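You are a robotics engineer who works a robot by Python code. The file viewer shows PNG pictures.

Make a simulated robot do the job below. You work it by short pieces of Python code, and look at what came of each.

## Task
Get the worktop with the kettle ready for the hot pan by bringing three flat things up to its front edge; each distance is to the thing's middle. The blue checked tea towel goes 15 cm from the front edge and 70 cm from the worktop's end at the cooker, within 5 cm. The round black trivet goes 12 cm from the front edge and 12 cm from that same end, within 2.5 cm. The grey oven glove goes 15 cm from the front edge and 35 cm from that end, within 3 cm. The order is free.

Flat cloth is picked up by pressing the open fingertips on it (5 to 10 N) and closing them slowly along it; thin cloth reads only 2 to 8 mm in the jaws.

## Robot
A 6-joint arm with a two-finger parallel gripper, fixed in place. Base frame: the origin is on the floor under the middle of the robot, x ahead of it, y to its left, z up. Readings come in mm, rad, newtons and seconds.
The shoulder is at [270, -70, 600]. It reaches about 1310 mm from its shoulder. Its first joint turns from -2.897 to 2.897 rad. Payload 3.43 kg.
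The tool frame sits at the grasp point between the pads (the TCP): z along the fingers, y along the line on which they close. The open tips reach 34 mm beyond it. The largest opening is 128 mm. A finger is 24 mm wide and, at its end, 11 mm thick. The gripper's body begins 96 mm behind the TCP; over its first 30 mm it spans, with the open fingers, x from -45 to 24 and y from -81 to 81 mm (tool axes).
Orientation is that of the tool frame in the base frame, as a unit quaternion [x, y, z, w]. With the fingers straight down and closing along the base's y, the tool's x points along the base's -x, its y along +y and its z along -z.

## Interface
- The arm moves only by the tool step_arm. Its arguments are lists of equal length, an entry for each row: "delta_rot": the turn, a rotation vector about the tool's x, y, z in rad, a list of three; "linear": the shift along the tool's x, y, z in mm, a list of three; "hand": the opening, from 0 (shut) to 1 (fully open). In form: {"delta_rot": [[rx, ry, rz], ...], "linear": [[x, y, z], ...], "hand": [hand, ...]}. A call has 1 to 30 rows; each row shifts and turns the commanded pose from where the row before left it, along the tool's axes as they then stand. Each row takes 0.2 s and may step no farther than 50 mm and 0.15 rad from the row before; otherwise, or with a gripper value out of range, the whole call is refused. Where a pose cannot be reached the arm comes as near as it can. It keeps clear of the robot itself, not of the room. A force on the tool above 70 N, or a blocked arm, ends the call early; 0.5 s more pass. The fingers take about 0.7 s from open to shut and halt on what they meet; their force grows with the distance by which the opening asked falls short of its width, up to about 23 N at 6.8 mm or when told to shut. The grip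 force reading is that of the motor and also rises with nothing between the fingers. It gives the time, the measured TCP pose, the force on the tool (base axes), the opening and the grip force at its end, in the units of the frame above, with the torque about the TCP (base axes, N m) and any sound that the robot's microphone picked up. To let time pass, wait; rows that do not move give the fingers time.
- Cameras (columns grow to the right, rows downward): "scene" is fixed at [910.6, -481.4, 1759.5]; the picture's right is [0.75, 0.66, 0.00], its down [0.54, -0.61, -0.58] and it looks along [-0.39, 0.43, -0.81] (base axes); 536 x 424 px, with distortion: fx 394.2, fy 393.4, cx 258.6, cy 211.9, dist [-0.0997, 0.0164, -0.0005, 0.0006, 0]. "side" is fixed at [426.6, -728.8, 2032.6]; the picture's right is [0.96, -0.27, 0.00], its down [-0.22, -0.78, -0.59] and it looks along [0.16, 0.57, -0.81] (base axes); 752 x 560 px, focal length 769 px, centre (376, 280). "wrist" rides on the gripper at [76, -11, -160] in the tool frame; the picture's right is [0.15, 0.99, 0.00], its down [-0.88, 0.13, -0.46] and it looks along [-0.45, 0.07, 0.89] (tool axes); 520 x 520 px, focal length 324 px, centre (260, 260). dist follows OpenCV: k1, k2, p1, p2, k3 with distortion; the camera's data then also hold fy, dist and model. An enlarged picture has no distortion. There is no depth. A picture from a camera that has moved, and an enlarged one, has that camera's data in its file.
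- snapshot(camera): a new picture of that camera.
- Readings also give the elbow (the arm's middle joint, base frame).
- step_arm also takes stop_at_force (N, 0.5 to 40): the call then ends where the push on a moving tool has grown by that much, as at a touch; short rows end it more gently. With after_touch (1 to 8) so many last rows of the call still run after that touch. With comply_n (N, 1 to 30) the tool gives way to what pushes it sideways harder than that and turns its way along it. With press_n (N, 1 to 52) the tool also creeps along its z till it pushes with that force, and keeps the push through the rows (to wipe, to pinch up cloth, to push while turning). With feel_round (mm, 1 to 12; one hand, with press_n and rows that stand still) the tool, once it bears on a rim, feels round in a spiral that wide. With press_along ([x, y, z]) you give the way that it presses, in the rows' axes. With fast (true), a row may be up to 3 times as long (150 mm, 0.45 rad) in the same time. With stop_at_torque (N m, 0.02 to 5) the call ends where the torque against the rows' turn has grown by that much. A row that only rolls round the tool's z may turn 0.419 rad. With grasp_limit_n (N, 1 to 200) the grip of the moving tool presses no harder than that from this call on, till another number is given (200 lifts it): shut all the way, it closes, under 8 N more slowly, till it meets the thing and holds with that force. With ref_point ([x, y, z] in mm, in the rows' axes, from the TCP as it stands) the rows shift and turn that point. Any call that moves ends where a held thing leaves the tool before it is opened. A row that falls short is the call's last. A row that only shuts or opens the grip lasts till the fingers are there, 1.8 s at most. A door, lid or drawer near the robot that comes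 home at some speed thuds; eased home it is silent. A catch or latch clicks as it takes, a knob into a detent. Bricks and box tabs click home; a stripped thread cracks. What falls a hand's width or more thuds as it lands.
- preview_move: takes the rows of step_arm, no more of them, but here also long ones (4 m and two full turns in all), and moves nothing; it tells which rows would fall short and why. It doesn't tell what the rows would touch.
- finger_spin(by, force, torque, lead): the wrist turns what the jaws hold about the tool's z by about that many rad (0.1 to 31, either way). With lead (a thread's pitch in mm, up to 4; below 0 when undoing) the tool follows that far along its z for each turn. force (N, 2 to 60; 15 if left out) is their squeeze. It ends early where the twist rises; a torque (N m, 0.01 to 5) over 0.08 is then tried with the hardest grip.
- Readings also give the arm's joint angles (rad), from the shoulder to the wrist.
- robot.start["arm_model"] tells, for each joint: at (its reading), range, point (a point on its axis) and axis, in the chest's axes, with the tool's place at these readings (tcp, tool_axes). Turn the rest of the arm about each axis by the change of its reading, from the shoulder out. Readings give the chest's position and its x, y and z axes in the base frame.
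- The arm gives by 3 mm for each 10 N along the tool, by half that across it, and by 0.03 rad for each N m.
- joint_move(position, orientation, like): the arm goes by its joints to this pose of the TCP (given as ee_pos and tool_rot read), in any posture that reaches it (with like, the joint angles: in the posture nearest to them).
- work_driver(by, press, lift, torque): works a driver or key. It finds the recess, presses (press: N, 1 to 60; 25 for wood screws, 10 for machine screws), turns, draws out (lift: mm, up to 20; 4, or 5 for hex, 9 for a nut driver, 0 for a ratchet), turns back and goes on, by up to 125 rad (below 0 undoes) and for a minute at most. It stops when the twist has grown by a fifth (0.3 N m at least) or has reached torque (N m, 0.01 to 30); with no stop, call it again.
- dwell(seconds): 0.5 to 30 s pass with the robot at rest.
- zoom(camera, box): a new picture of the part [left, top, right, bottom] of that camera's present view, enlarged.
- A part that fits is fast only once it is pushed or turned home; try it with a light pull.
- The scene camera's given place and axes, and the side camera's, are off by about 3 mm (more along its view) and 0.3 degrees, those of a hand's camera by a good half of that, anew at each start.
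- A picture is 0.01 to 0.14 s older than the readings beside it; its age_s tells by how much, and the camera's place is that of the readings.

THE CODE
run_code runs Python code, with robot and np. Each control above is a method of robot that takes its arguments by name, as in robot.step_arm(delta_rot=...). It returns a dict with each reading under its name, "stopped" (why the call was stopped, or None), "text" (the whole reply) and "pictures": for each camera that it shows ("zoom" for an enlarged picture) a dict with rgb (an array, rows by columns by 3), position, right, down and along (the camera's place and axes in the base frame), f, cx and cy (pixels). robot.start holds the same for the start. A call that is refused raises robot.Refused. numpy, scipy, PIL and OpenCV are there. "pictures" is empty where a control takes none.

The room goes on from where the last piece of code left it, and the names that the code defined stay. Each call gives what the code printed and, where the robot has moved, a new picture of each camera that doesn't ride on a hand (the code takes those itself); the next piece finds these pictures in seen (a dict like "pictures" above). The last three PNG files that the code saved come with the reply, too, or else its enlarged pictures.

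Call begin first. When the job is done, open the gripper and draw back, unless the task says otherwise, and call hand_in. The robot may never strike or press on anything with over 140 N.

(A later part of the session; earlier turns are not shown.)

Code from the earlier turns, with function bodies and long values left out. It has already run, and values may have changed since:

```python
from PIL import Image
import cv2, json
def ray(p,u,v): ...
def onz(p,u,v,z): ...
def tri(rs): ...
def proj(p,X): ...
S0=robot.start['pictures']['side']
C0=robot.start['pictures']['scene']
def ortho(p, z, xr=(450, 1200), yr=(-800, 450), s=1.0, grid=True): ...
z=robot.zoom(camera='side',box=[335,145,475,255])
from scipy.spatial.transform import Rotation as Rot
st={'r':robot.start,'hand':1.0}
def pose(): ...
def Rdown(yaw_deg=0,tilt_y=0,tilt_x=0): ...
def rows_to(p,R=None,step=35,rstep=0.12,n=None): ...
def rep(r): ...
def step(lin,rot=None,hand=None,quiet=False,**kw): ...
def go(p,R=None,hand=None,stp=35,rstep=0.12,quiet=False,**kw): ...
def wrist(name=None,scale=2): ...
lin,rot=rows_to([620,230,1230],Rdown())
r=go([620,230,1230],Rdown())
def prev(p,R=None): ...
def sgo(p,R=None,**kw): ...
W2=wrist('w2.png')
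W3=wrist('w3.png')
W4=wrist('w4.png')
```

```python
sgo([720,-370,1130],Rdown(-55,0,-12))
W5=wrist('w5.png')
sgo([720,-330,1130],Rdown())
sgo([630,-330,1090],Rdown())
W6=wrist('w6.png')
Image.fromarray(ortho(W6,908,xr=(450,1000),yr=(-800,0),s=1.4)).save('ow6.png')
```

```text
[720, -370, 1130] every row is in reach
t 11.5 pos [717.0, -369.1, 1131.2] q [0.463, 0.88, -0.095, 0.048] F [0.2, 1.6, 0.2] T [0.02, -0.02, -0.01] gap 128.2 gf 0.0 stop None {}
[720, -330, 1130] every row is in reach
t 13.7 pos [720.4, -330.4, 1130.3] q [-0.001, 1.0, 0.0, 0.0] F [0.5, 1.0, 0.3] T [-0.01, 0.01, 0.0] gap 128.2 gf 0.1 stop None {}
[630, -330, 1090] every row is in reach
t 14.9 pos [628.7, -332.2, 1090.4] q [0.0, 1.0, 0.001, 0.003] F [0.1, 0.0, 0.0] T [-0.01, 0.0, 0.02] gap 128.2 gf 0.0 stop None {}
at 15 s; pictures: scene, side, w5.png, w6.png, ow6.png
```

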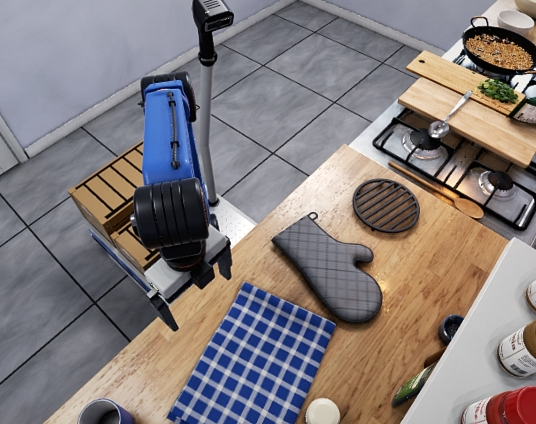

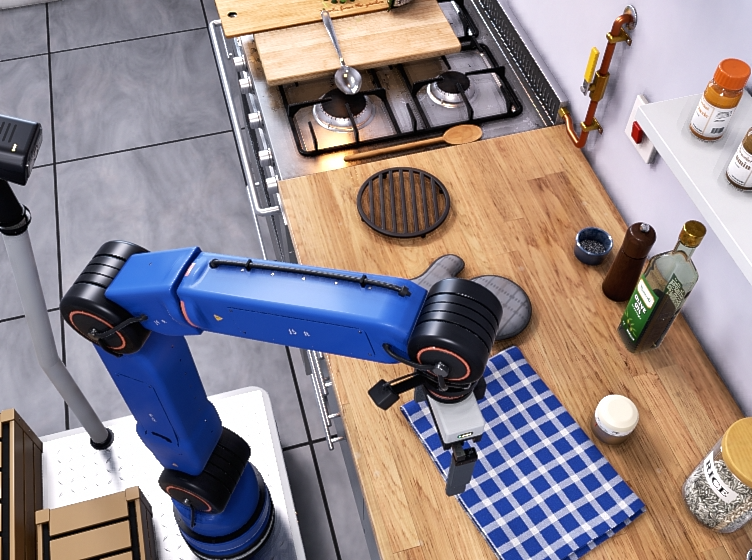

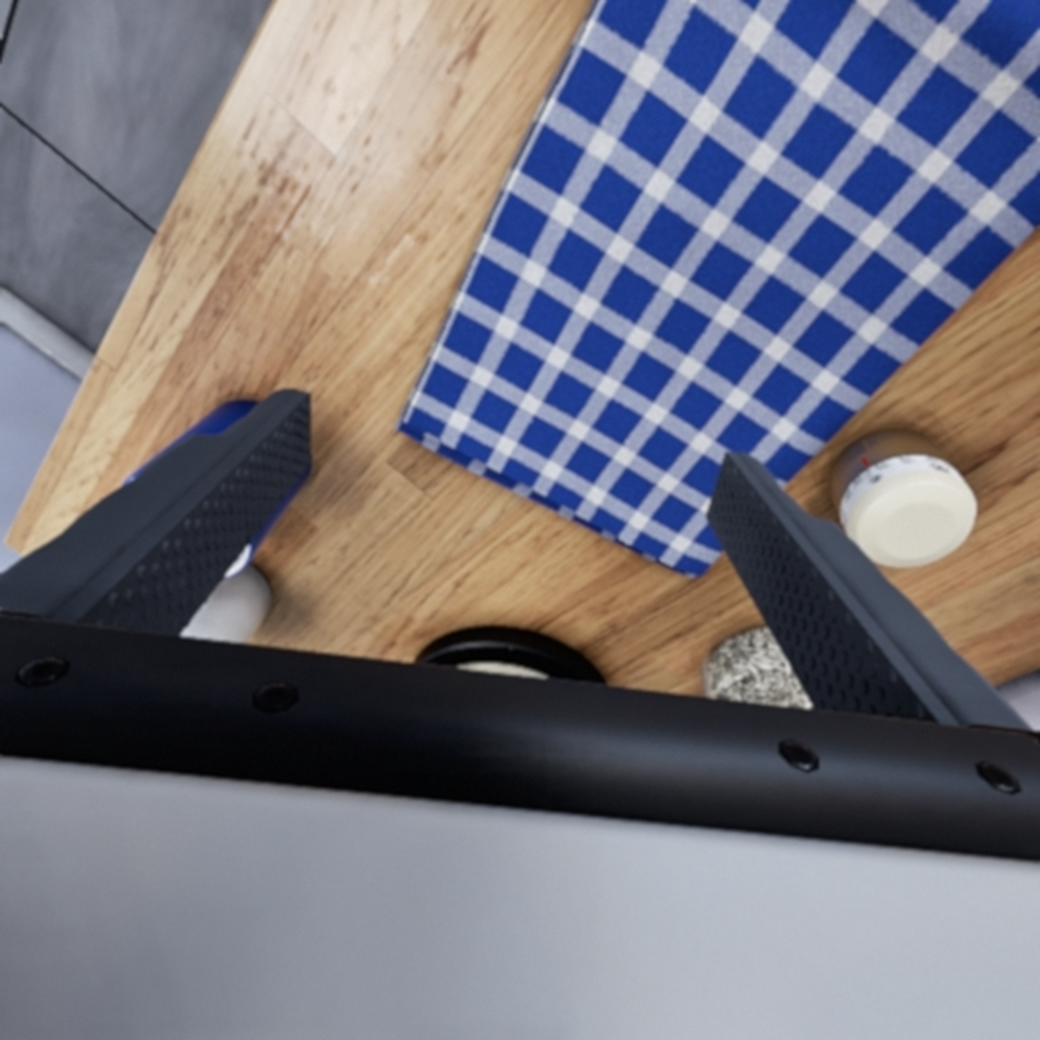

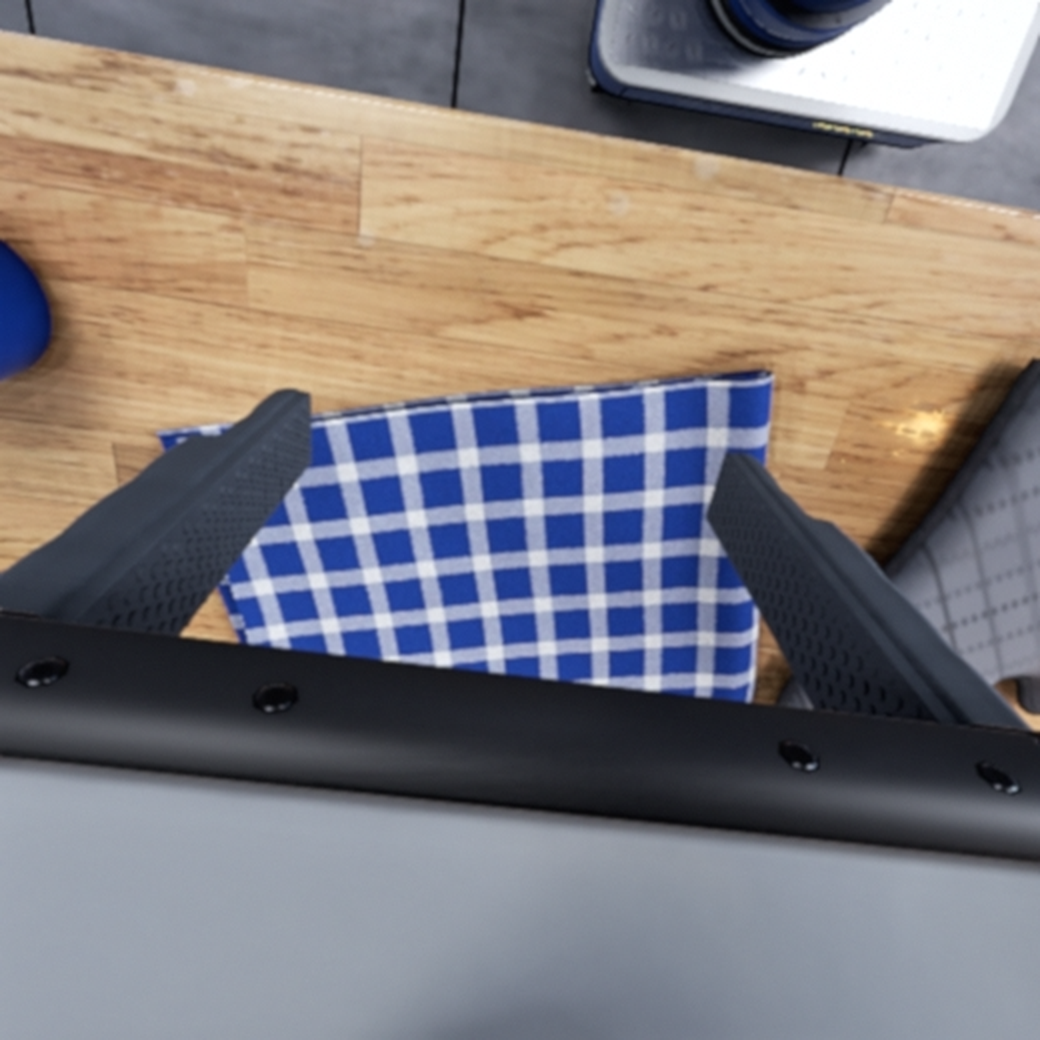

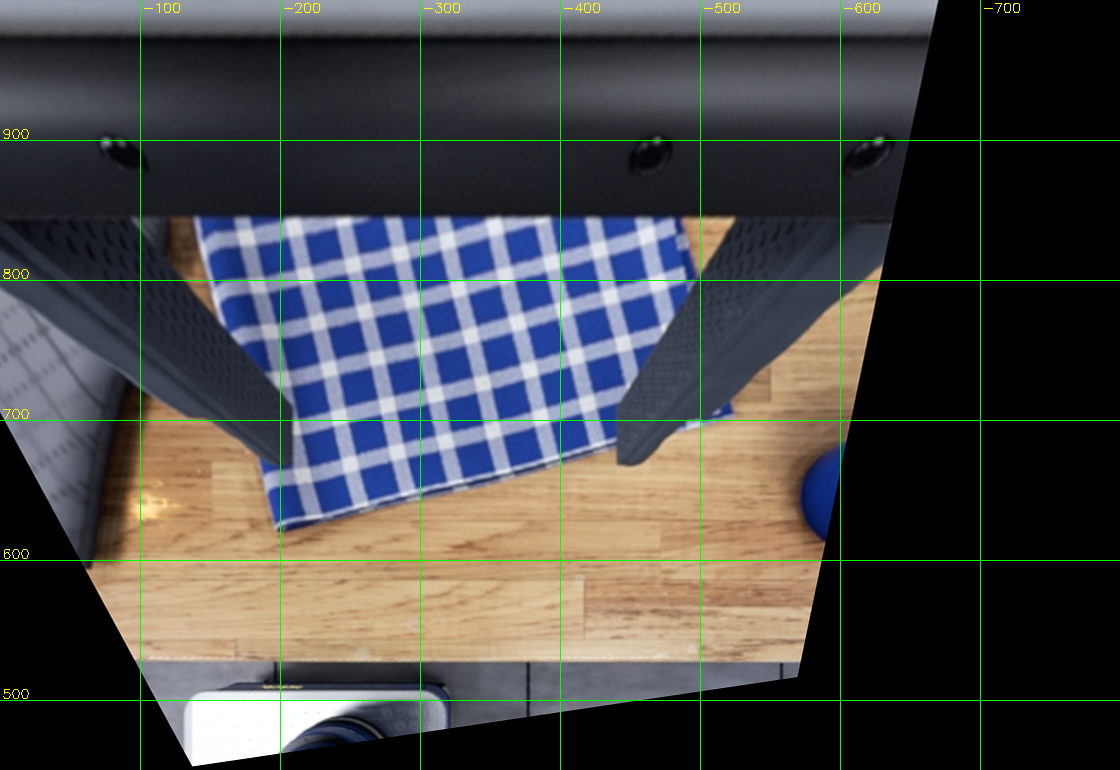

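```python
sgo([580,-340,975],Rdown())
W7=wrist('w7.png')
r=go([580,-340,925],Rdown(),stp=3,stop_at_force=3)
print(r['text'])
r=robot.dwell(seconds=0.6); st['r']=r; print(r['text'])
```

```text
[580, -340, 975] every row is in reach
t 16.1 pos [580.3, -340.7, 974.8] q [0.0, 1.0, -0.001, -0.002] F [0.5, 0.7, -0.2] T [0.05, -0.01, 0.0] gap 128.2 gf 0.0 stop None {}
t 19.2 pos [580.7, -338.8, 943.9] q [0.0, 1.0, 0.0, -0.003] F [-0.2, 0.1, 0.7] T [0.03, 0.02, -0.01] gap 128.2 gf 0.1 stop stopped in row 13: the force on the tool changed by as much as was asked; the commanded pose now lies on the row's line, as far along as the tool got {}
t: 19.2
ee_pos: [580.7, -338.8, 943.9]
tool_rot: [0.0, 1.0, 0.0, -0.003]
contact_force: [-0.2, 0.1, 0.7]
wrist_torque: [0.03, 0.02, -0.01]
finger_gap: 128.2
gripper_force: 0.1
joint angles: [0.709, -0.216, 0.0, 1.82, -0.005, 1.539, -0.709]
elbow: [211.5, -14.6, 1167.0]
joints allow a turn about the tool's z of: [3.665, -2.269]
chest position: [271.0, 0.0, 598.6]
chest axes: [[1.0, 0.0, -0.0012], [0.0, 1.0, 0.001], [0.0012, -0.001, 1.0]]
stopped in row 13: the force on the tool changed by as much as was asked; the commanded pose now lies on the row's line, as far along as the tool got
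t: 19.8
ee_pos: [580.7, -338.7, 944.0]
tool_rot: [0.0, 1.0, -0.001, -0.003]
contact_force: [0.0, 0.4, 0.5]
mean force: [0.05, -0.44, 0.04]
wrist_torque: [0.01, -0.03, -0.02]
finger_gap: 128.2
gripper_force: 0.1
joint angles: [0.709, -0.216, 0.0, 1.82, -0.007, 1.539, -0.709]
elbow: [211.5, -14.6, 1167.0]
chest position: [271.0, 0.0, 598.6]
chest axes: [[1.0, 0.0, -0.0012], [0.0, 1.0, 0.001], [0.0012, -0.001, 1.0]]
at 20 s; pictures: scene, side, w7.png
```

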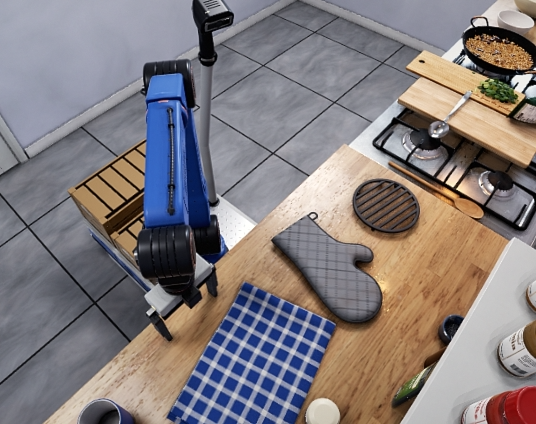

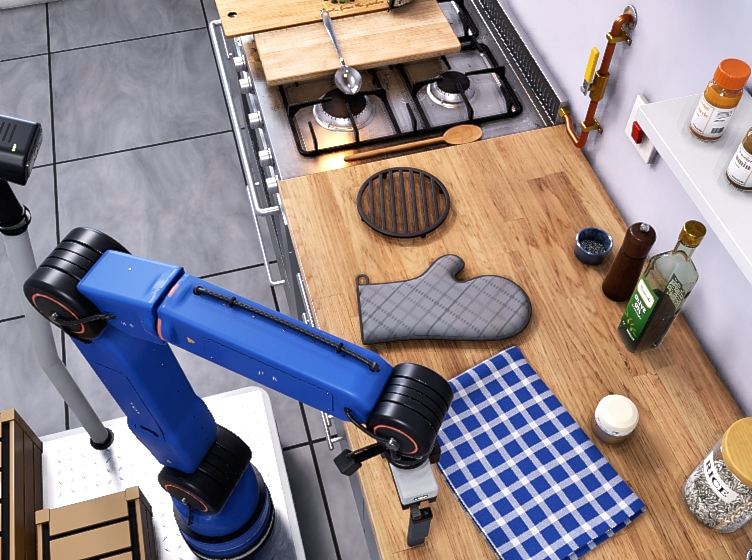

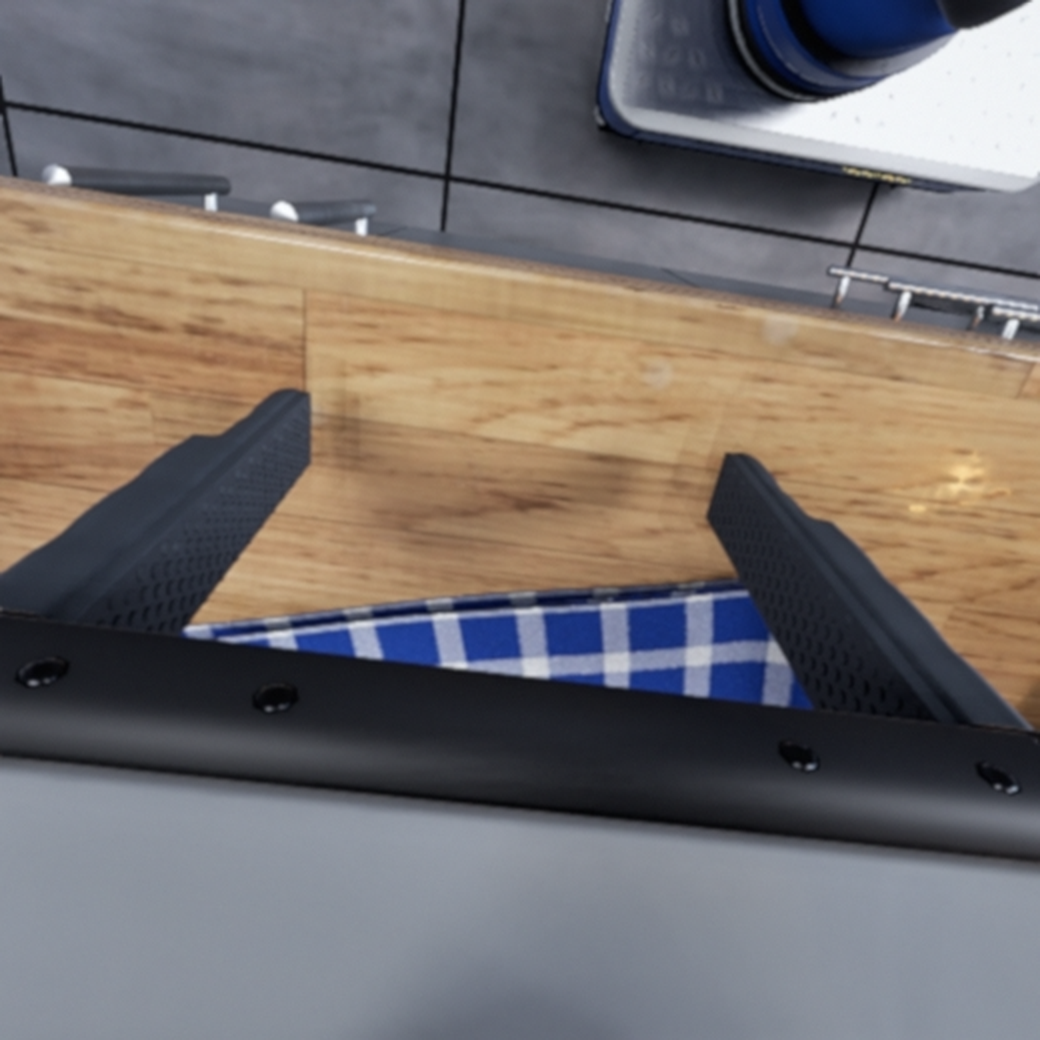

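```python
r=step([[0,0,0]]*5,press_n=4); print(r['text'])
go([580,-340,1060],Rdown())
sgo([630,0,1090],Rdown())
W8=wrist()
sgo([630,270,1090],Rdown())
W9=wrist()
ZT=909.5
Image.fromarray(ortho(W9,ZT,xr=(480,880),yr=(0,450),s=2.2)).save('ow9.png')
Image.fromarray(ortho(W8,ZT,xr=(480,880),yr=(-250,200),s=2.2)).save('ow8.png')
Image.fromarray(ortho(W3,ZT+12,xr=(550,950),yr=(-200,200),s=2.2)).save('ow3.png')
```

```text
t 20.9 pos [578.8, -338.9, 944.2] q [0.0, 1.0, 0.0, -0.002] F [0.7, 0.4, 2.6] T [0.17, -0.04, -0.02] gap 128.1 gf 0.0 stop None {'mean force': [0.38, -0.96, 3.5]}
t: 20.9
ee_pos: [578.8, -338.9, 944.2]
tool_rot: [0.0, 1.0, 0.0, -0.002]
contact_force: [0.7, 0.4, 2.6]
mean force: [0.38, -0.96, 3.5]
wrist_torque: [0.17, -0.04, -0.02]
finger_gap: 128.1
gripper_force: 0.0
joint angles: [0.71, -0.218, 0.0, 1.822, -0.003, 1.541, -0.709]
elbow: [211.5, -14.6, 1167.0]
joints allow a turn about the tool's z of: [3.665, -2.269]
chest position: [271.0, 0.0, 598.6]
chest axes: [[1.0, 0.0, -0.0012], [0.0, 1.0, 0.001], [0.0012, -0.001, 1.0]]
t 22.1 pos [580.3, -338.8, 1056.9] q [0.0, 1.0, -0.001, -0.003] F [0.9, -0.1, 0.3] T [0.05, 0.04, 0.0] gap 128.2 gf 0.1 stop None {}
[630, 0, 1090] every row is in reach
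t 24.7 pos [630.9, -1.2, 1091.4] q [0.001, 1.0, -0.003, 0.001] F [0.1, -0.4, -0.6] T [0.04, 0.01, -0.02] gap 128.2 gf 0.0 stop None {}
[630, 270, 1090] every row is in reach
t 27.5 pos [628.8, 272.7, 1090.4] q [-0.004, 1.0, 0.0, 0.003] F [0.1, 0.0, -0.1] T [0.0, -0.02, 0.01] gap 128.2 gf 0.2 stop None {}
at 28 s; pictures: scene, side, ow9.png, ow8.png, ow3.png
```

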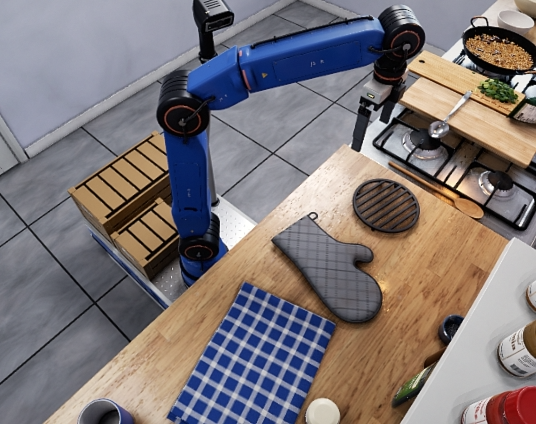

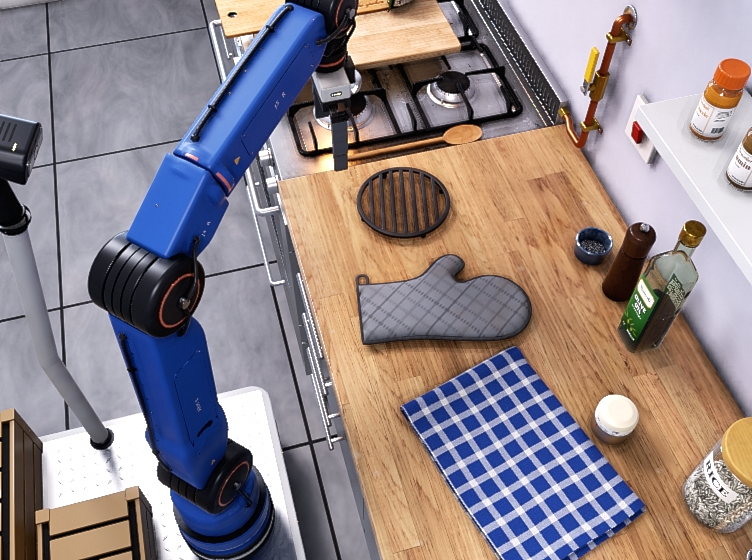

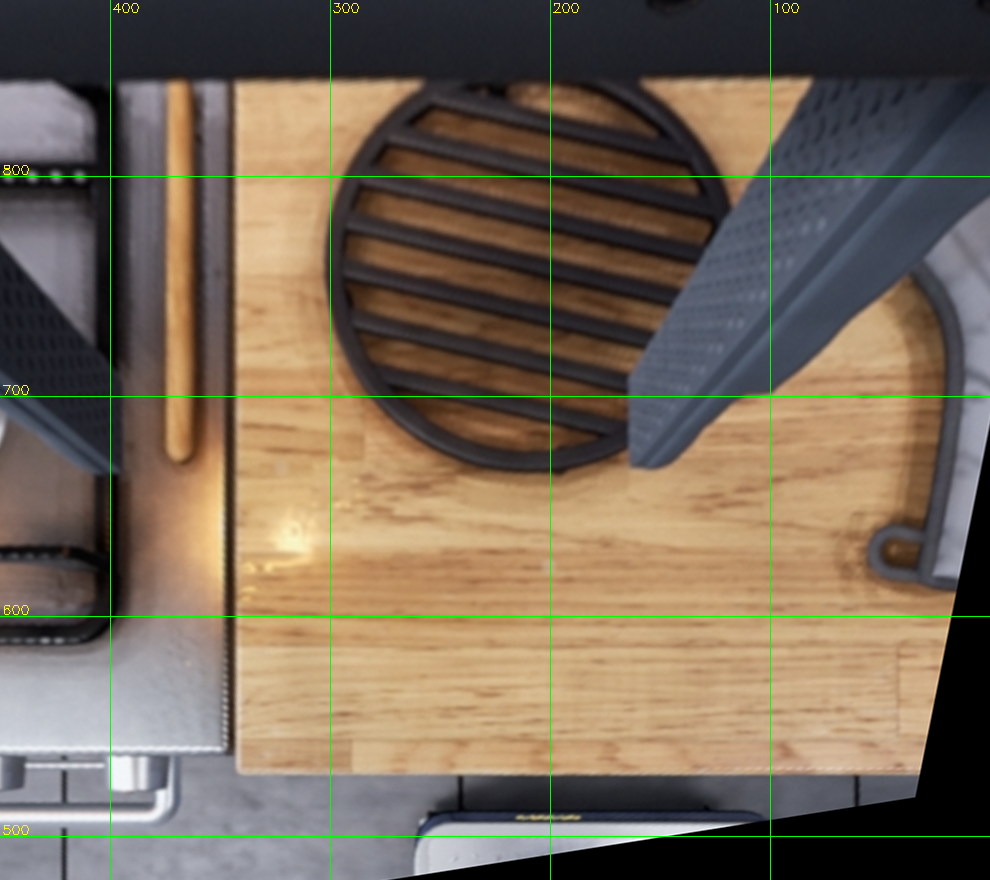

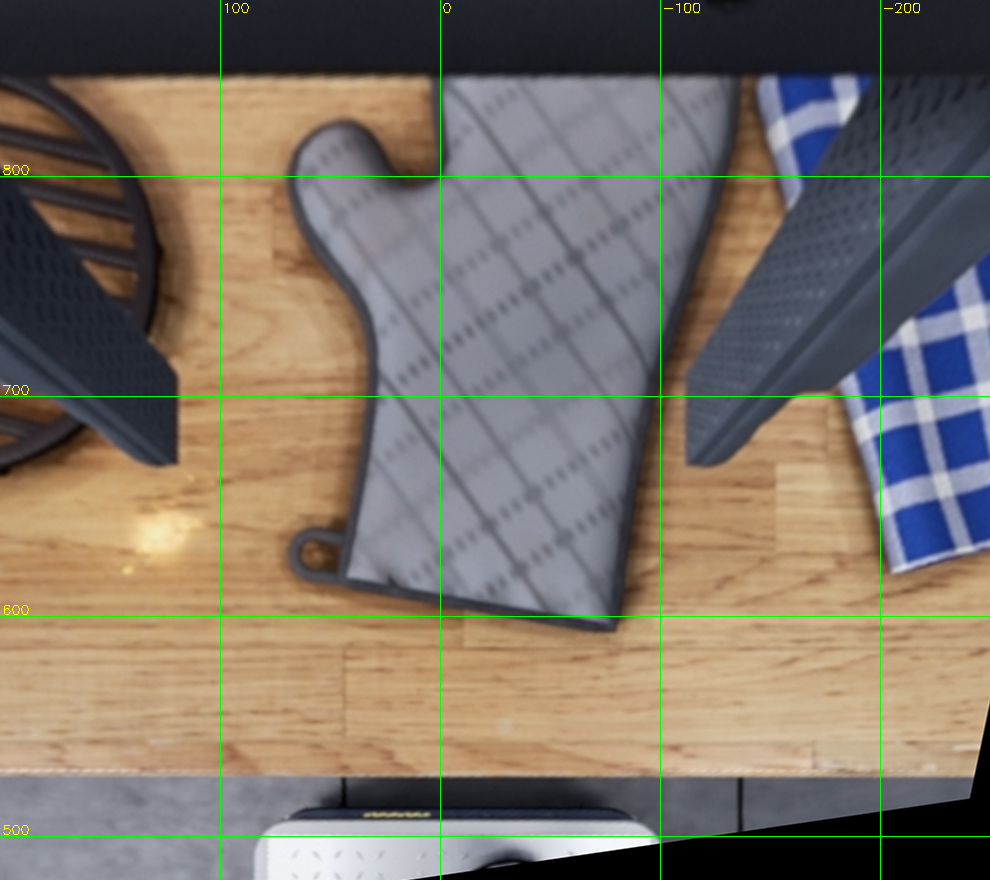

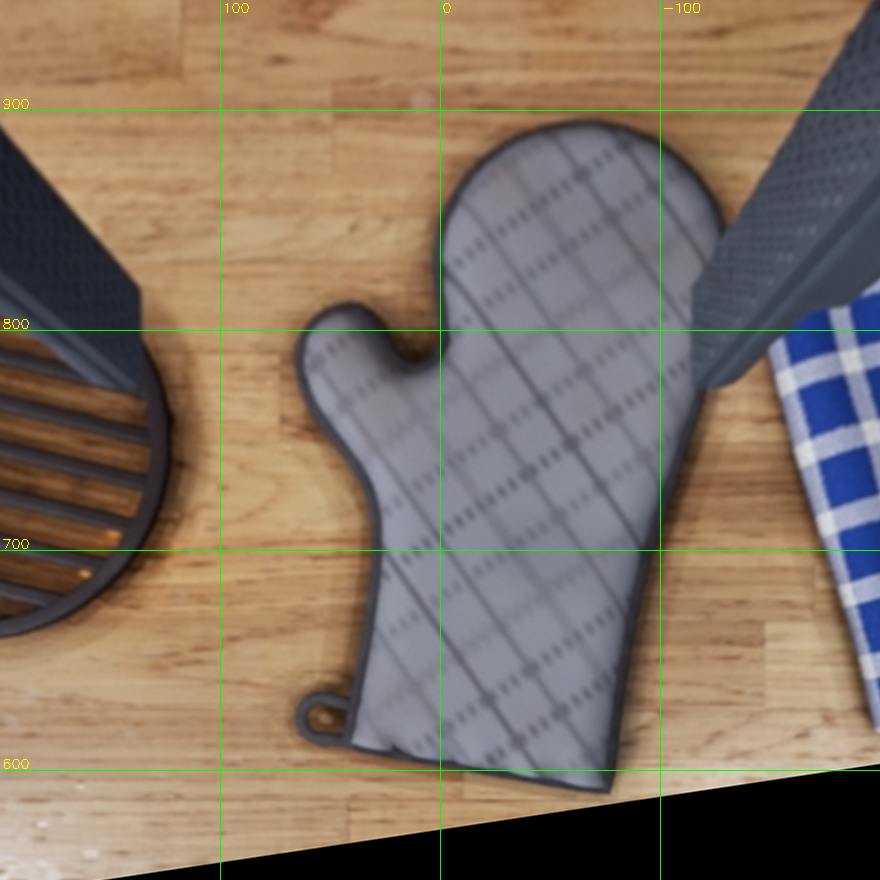

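```python
from scipy.optimize import least_squares
def ring_fit(p,z,c0,R0=90,thr=None,show=None):
    s=2.0; xr=(int(c0[0])-130,int(c0[0])+130); yr=(int(c0[1])-130,int(c0[1])+130)
    im=ortho(p,z,xr,yr,s,grid=False).astype(np.float32)
    f=cv2.GaussianBlur(im[...,0],(0,0),1.0)
    pts=[]
    for a in np.linspace(0,2*np.pi,120,endpoint=False):
        rr=np.arange(R0-14,R0+16,0.25)
        X=c0[0]+rr*np.cos(a);Y=c0[1]+rr*np.sin(a)
        v=cv2.remap(f,((yr[1]-Y)*s).astype(np.float32)[None],((xr[1]-X)*s).astype(np.float32)[None],cv2.INTER_LINEAR)[0]
        g=v[6:]-v[:-6]; i=np.argmax(g)
        if g[i]>12: pts.append((X[i+3],Y[i+3]))
    pts=np.array(pts)
    res=least_squares(lambda q:np.hypot(pts[:,0]-q[0],pts[:,1]-q[1])-q[2],[c0[0],c0[1],R0],loss='cauchy',f_scale=0.7)
    return res.x.round(1),len(pts),round(float(np.median(abs(res.fun))),2)
Z0=z['pictures']['zoom']
for zz in (918,922,926,930):
    print(zz,[ring_fit(p,zz,(748,213)) for p in (W2,W3,W9,Z0)])
def glove_fit(p,z,xr=(500,950),yr=(-200,140),seed=(720,-30),name=None):
    s=2.0
    im=ortho(p,z,xr,yr,s,grid=False)
    f=im.astype(int)
    m=((f[...,0]-f[...,2])<14)&((f[...,2]-f[...,0])<45)&(f.sum(2)>30)
    m=cv2.morphologyEx(m.astype(np.uint8),cv2.MORPH_OPEN,cv2.getStructuringElement(cv2.MORPH_ELLIPSE,(21,21)))
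    n,l=cv2.connectedComponents(m)
    m=(l==l[int((xr[1]-seed[0])*s),int((yr[1]-seed[1])*s)])
    r,c=np.nonzero(m); X=xr[1]-r/s;Y=yr[1]-c/s
    rect=cv2.minAreaRect(np.stack([X,Y],1).astype(np.float32))
    if name:
        o=ortho(p,z,xr,yr,s); cs,_=cv2.findContours(m.astype(np.uint8),cv2.RETR_EXTERNAL,cv2.CHAIN_APPROX_NONE); cv2.drawContours(o,cs,-1,(255,0,0),1); Image.fromarray(o).save(name)
    return dict(centroid=(round(X.mean(),1),round(Y.mean(),1)),bbox=(X.min(),X.max(),Y.min(),Y.max()),bc=((X.min()+X.max())/2,(Y.min()+Y.max())/2),rect=rect)
print(glove_fit(S0,920,name='g1.png')); print(glove_fit(C0,920,name='g2.png'))
zg=robot.zoom(camera='side',box=[345,235,545,365])['pictures']['zoom']
Image.fromarray(zg['rgb']).save('zg.png')
```

```text
918 [(array([751.9, 210.4,  91.2]), 120, 0.18), (array([750.7, 215.2,  92.3]), 103, 0.26), (array([754.5, 209.5,  92.5]), 106, 0.33), (array([748.7, 216.9,  92. ]), 120, 0.71)]
922 [(array([750.6, 210.5,  90.3]), 120, 0.16), (array([749.7, 212.9,  91.3]), 103, 0.26), (array([752. , 210.1,  91.5]), 97, 0.35), (array([747.5, 213.6,  91.7]), 120, 0.59)]
926 [(array([749.2, 210.7,  89.3]), 120, 0.13), (array([748.6, 210.5,  90.4]), 103, 0.23), (array([749.6, 210.6,  90.4]), 97, 0.37), (array([746.4, 210.3,  91.4]), 120, 0.59)]
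930 [(array([747.8, 210.9,  88.3]), 120, 0.16), (array([747.5, 208.1,  89.3]), 103, 0.29), (array([747.3, 211.3,  89.2]), 95, 0.32), (array([745.2, 206.9,  91. ]), 120, 0.61)]
{'centroid': (np.float64(743.4), np.float64(-35.7)), 'bbox': (np.float64(590.0), np.float64(891.5), np.float64(-128.0), np.float64(68.0)), 'bc': (np.float64(740.75), np.float64(-30.0)), 'rect': ((749.4414672851562, -17.47461700439453), (184.7422637939453, 301.29595947265625), 76.03665161132812)}
{'centroid': (np.float64(746.3), np.float64(-39.2)), 'bbox': (np.float64(593.5), np.float64(895.0), np.float64(-131.0), np.float64(63.5)), 'bc': (np.float64(744.25), np.float64(-33.75)), 'rect': ((752.8934326171875, -21.15314483642578), (183.4207763671875, 303.7161560058594), 76.0315170288086)}
at 28 s; pictures: g1.png, g2.png, zg.png
```

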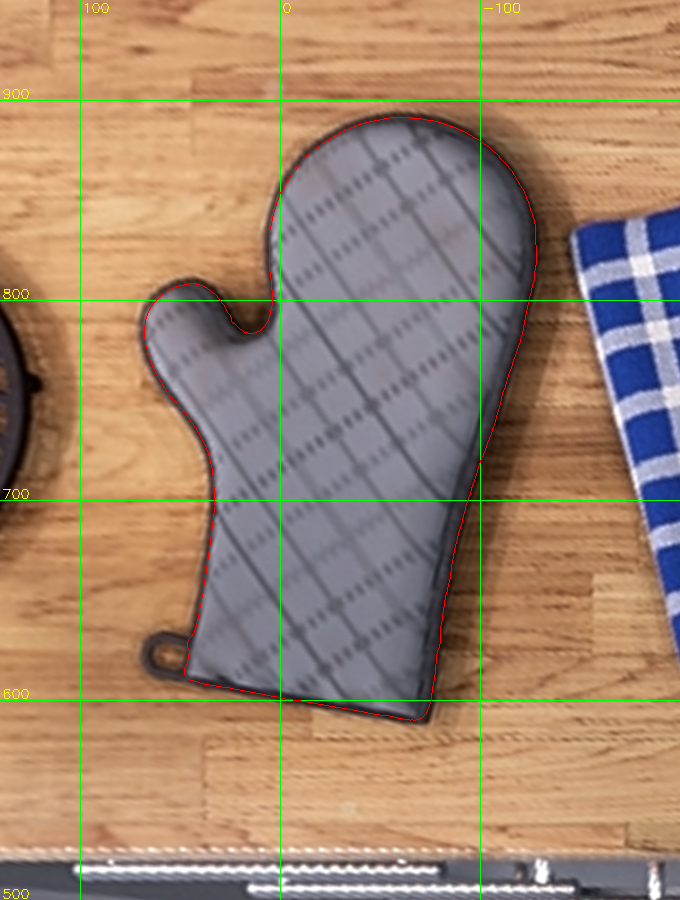

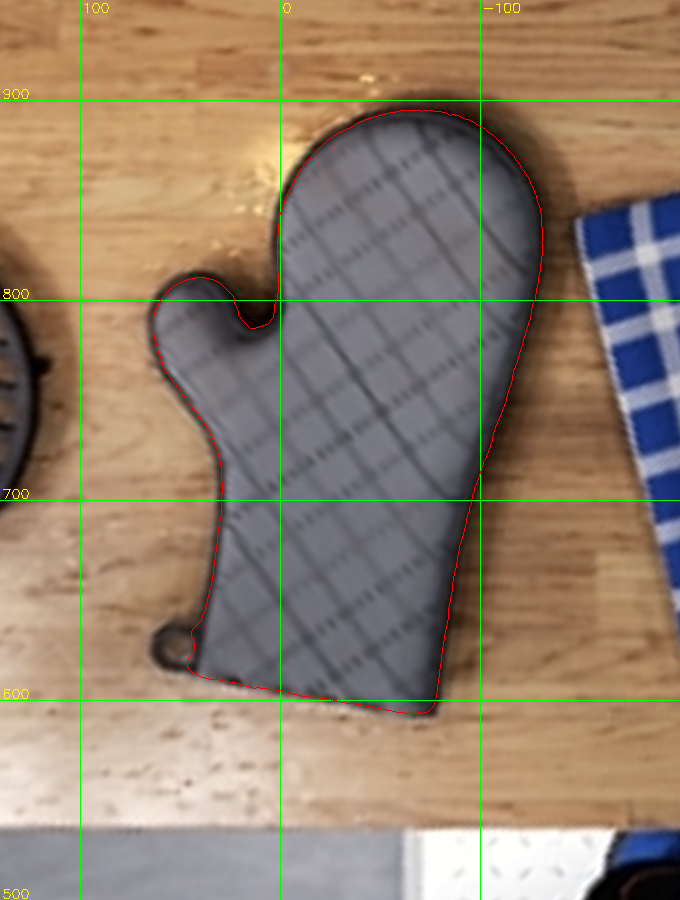

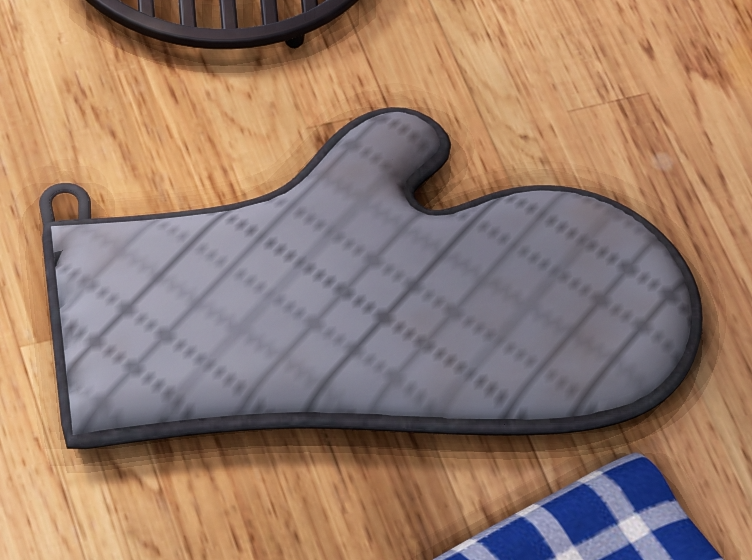

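```python
c=np.array([749.2,210.6]); goalT=np.array([648,223.])
d=(goalT-c)/np.linalg.norm(goalT-c); yawT=np.degrees(np.arctan2(-d[1],-d[0])); print(d,yawT)
RT=Rdown(yawT)
p0=c-d*104
sgo([*p0,1030],RT,hand=90/128)
sgo([*p0,985],RT)
r=go([*p0,949],RT,stp=5,stop_at_force=4)
Wt=wrist('wt.png')
print(ring_fit(Wt,926,c))
```

```text
[-0.99257673  0.12162007] -6.985610834421981
[np.float64(852.4279795458601), np.float64(197.9515123876614), 1030] every row is in reach
t 29.4 pos [851.8, 193.5, 1029.2] q [0.064, 0.998, 0.003, -0.004] F [-0.6, 0.5, 0.2] T [-0.02, -0.01, 0.02] gap 89.8 gf 0.1 stop None {}
[np.float64(852.4279795458601), np.float64(197.9515123876614), 985] every row is in reach
t 30.4 pos [853.0, 197.7, 984.7] q [0.06, 0.998, 0.0, 0.003] F [0.5, 0.3, 0.0] T [-0.01, 0.05, 0.02] gap 89.8 gf 0.0 stop None {}
t 32.5 pos [850.1, 199.6, 949.3] q [0.06, 0.998, 0.001, 0.003] F [-0.3, -0.2, 0.2] T [0.01, 0.01, 0.02] gap 89.8 gf 0.1 stop None {}
(array([731.7, 210. , 103.9]), 39, 2.9)
at 32 s; pictures: scene, side, wt.png
```

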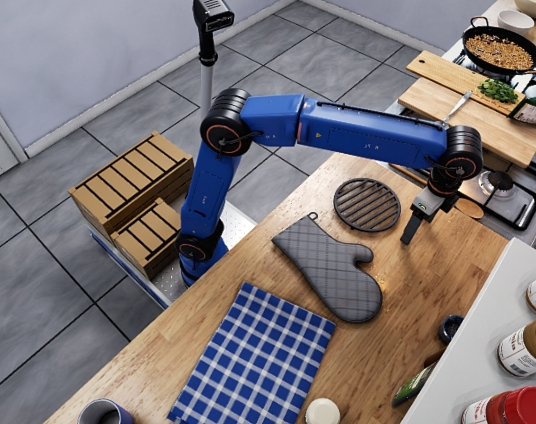

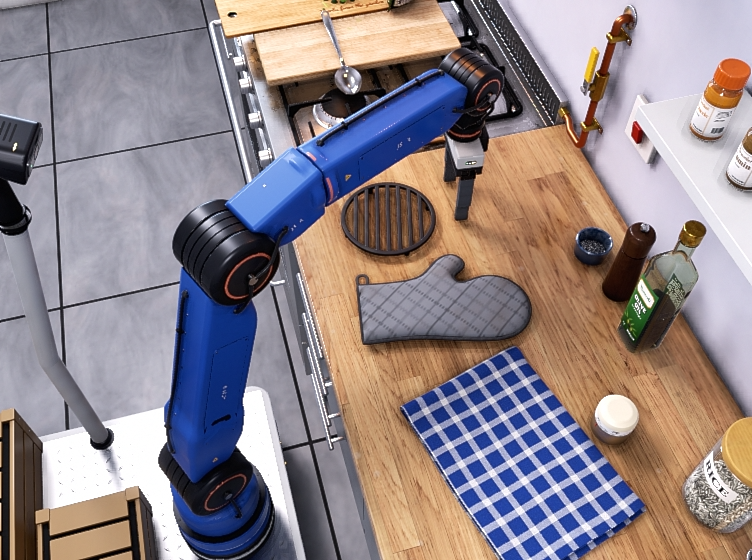

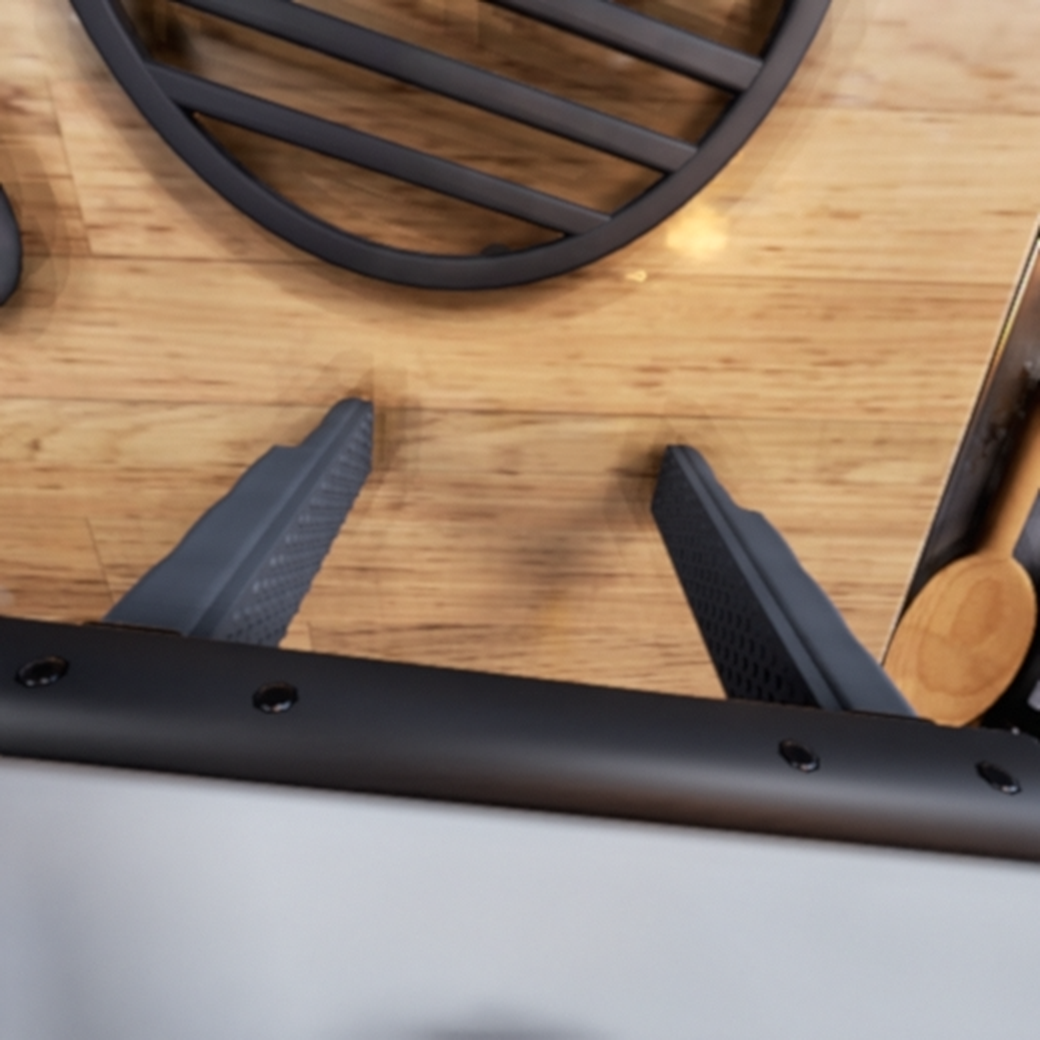

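```python
print(st['r']['text'])
zz=robot.zoom(camera='side',box=[320,160,460,270])['pictures']['zoom']
c=np.array([712,185.])
for i in range(3):
    q=ring_fit(zz,926,c); c=q[0][:2]; print(q)
print('scene',ring_fit(seen['scene'],926,c),'scene at start',ring_fit(C0,926,(749,210)))
print('wrist',ring_fit(Wt,926,c))
Image.fromarray(zz['rgb']).save('z.png')
dif=np.abs(seen['side']['rgb'].astype(int)-S0['rgb'].astype(int)).clip(0,127).astype(np.uint8)*2
Image.fromarray(dif).save('dif.png')
print(glove_fit(seen['side'],920))
```

```text
t: 32.5
ee_pos: [850.1, 199.6, 949.3]
tool_rot: [0.06, 0.998, 0.001, 0.003]
contact_force: [-0.3, -0.2, 0.2]
wrist_torque: [0.01, 0.01, 0.02]
finger_gap: 89.8
gripper_force: 0.1
joint angles: [-0.436, 0.187, 0.0, 1.374, -0.003, 1.574, 0.555]
elbow: [407.5, -6.1, 1151.2]
joints allow a turn about the tool's z of: [2.443, -3.491]
chest position: [270.6, -0.4, 598.3]
chest axes: [[1.0, 0.0, -0.0017], [0.0, 1.0, 0.0], [0.0017, 0.0, 1.0]]
(array([706.8, 178.3,  91.2]), 120, 0.59)
(array([706.8, 178.2,  91.3]), 120, 0.65)
(array([706.8, 178.2,  91.3]), 120, 0.71)
scene (array([713. , 174.9,  90.8]), 120, 0.51) scene at start (array([752.4, 206.9,  90.8]), 120, 0.51)
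wrist (array([709.5, 179.4,  89.9]), 49, 0.1)
{'centroid': (np.float64(743.6), np.float64(-35.7)), 'bbox': (np.float64(590.5), np.float64(892.0), np.float64(-128.0), np.float64(68.0)), 'bc': (np.float64(741.25), np.float64(-30.0)), 'rect': ((749.6471557617188, -17.411781311035156), (184.81211853027344, 301.229248046875), 75.96376037597656)}
at 32 s; pictures: z.png, dif.png
```

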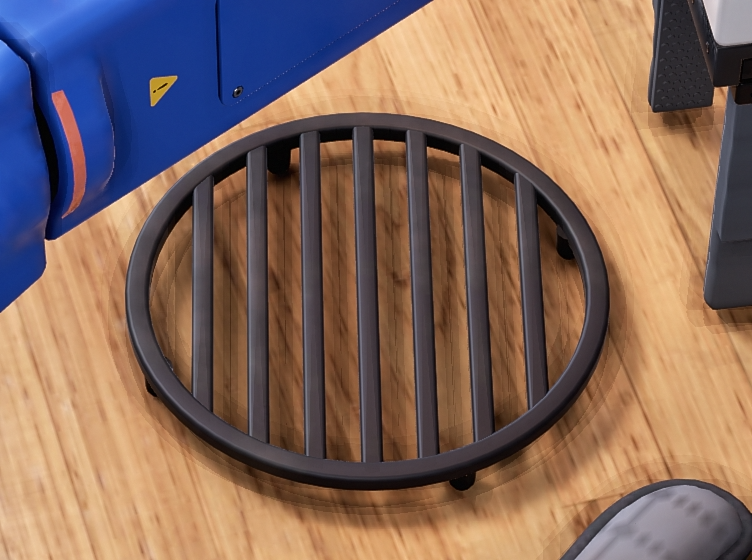

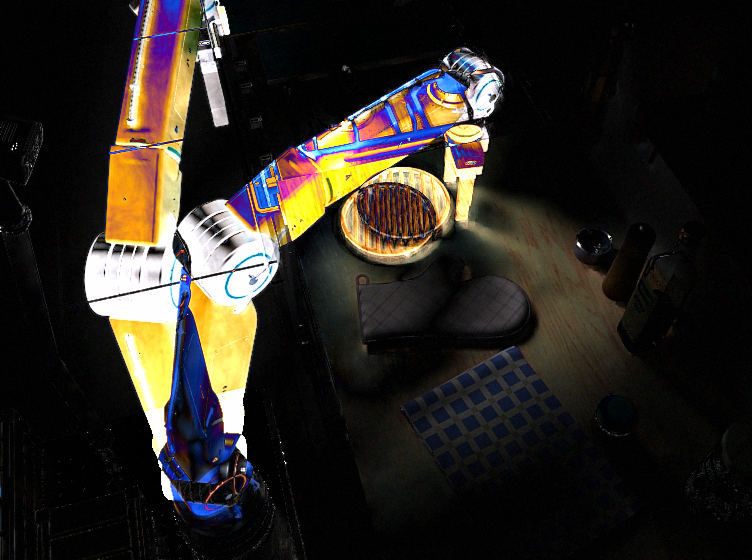

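```python
c=np.array([709.6,178.8]); yawT=-28; RT=Rdown(yawT)
b=np.array([np.cos(np.radians(yawT)),np.sin(np.radians(yawT))])
p,_=pose()
go([p[0],p[1],990])
p0=c+b*106
sgo([*p0,990],RT,hand=64/128,stp=20)
Wt=wrist(); q=ring_fit(Wt,926,c); print(q)
assert np.linalg.norm(q[0][:2]-c)<4
r=go([*p0,949],RT,stp=5,stop_at_force=4)
Wt=wrist('wt.png')
print(ring_fit(Wt,926,c))
```

```text
t 33.2 pos [851.9, 200.3, 990.7] q [0.06, 0.998, -0.003, 0.0] F [-1.0, 0.4, 0.2] T [-0.02, -0.02, -0.02] gap 89.8 gf 0.1 stop None {}
[np.float64(803.1924448430462), np.float64(129.0360143446956), 990] every row is in reach
t 34.7 pos [803.7, 128.5, 988.9] q [0.242, 0.97, 0.003, -0.001] F [0.9, 0.2, 0.2] T [0.0, 0.0, 0.02] gap 64.2 gf 0.0 stop None {}
(array([709.4, 180.9,  90.3]), 68, 0.08)
t 37.4 pos [803.3, 130.0, 950.9] q [0.243, 0.97, -0.001, -0.003] F [-0.1, 0.0, -0.9] T [0.02, -0.03, 0.01] gap 64.2 gf 0.0 stop None {}
(array([708.5, 179.7,  90.3]), 64, 0.1)
at 37 s; pictures: scene, side, wt.png
```

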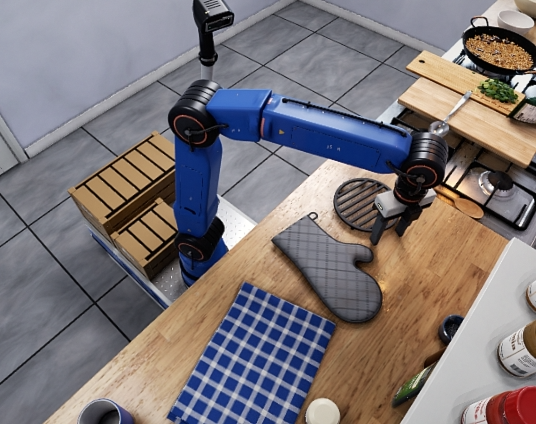

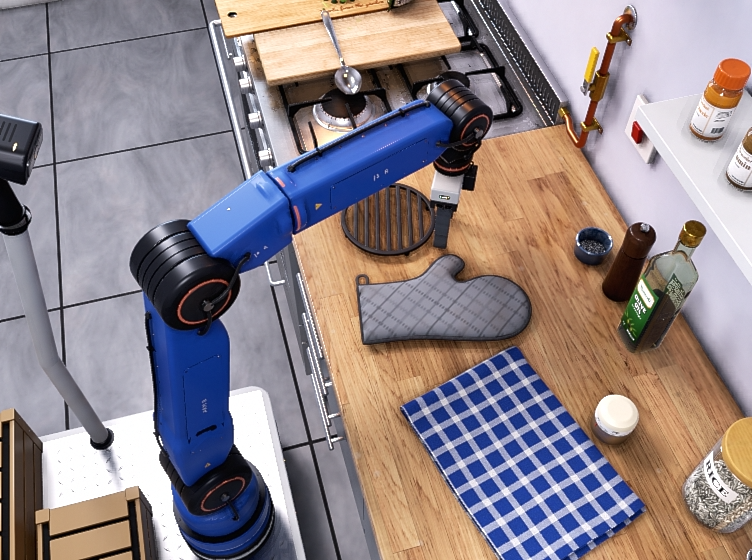

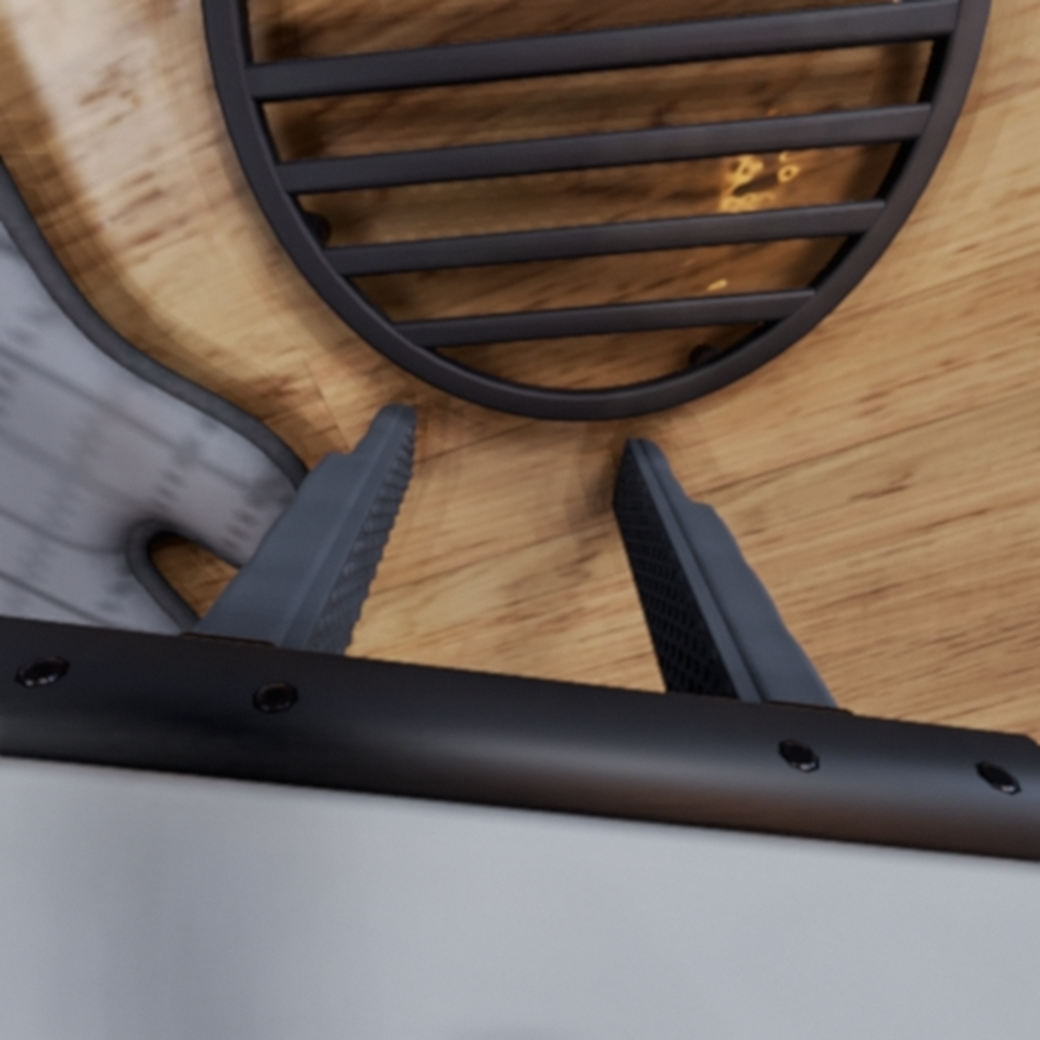

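```python
c=np.array([709.,179.5])
r=go([*(c+b*95),949.5],RT,stp=3,stop_at_force=20)
mid=c+(goalT-c)*0.75
r=go([*(mid+b*96),949.5],RT,stp=4,stop_at_force=20)
Wt=wrist('wt.png'); q=ring_fit(Wt,926,mid); print(mid,q, pose()[0][:2]-q[0][:2])
```

```text
t 38.6 pos [792.1, 135.0, 948.4] q [0.242, 0.97, 0.001, 0.004] F [0.7, -0.6, -0.6] T [0.02, 0.04, 0.0] gap 64.2 gf 0.1 stop None {}
t 41.8 pos [746.9, 166.4, 949.2] q [0.24, 0.971, -0.002, -0.003] F [1.2, 0.0, 0.6] T [-0.05, -0.02, 0.01] gap 64.3 gf 0.2 stop None {}
[663.25  212.125] (array([662.6, 212.3,  90.6]), 69, 0.13) [ 84.3 -45.9]
at 42 s; pictures: scene, side, wt.png
```

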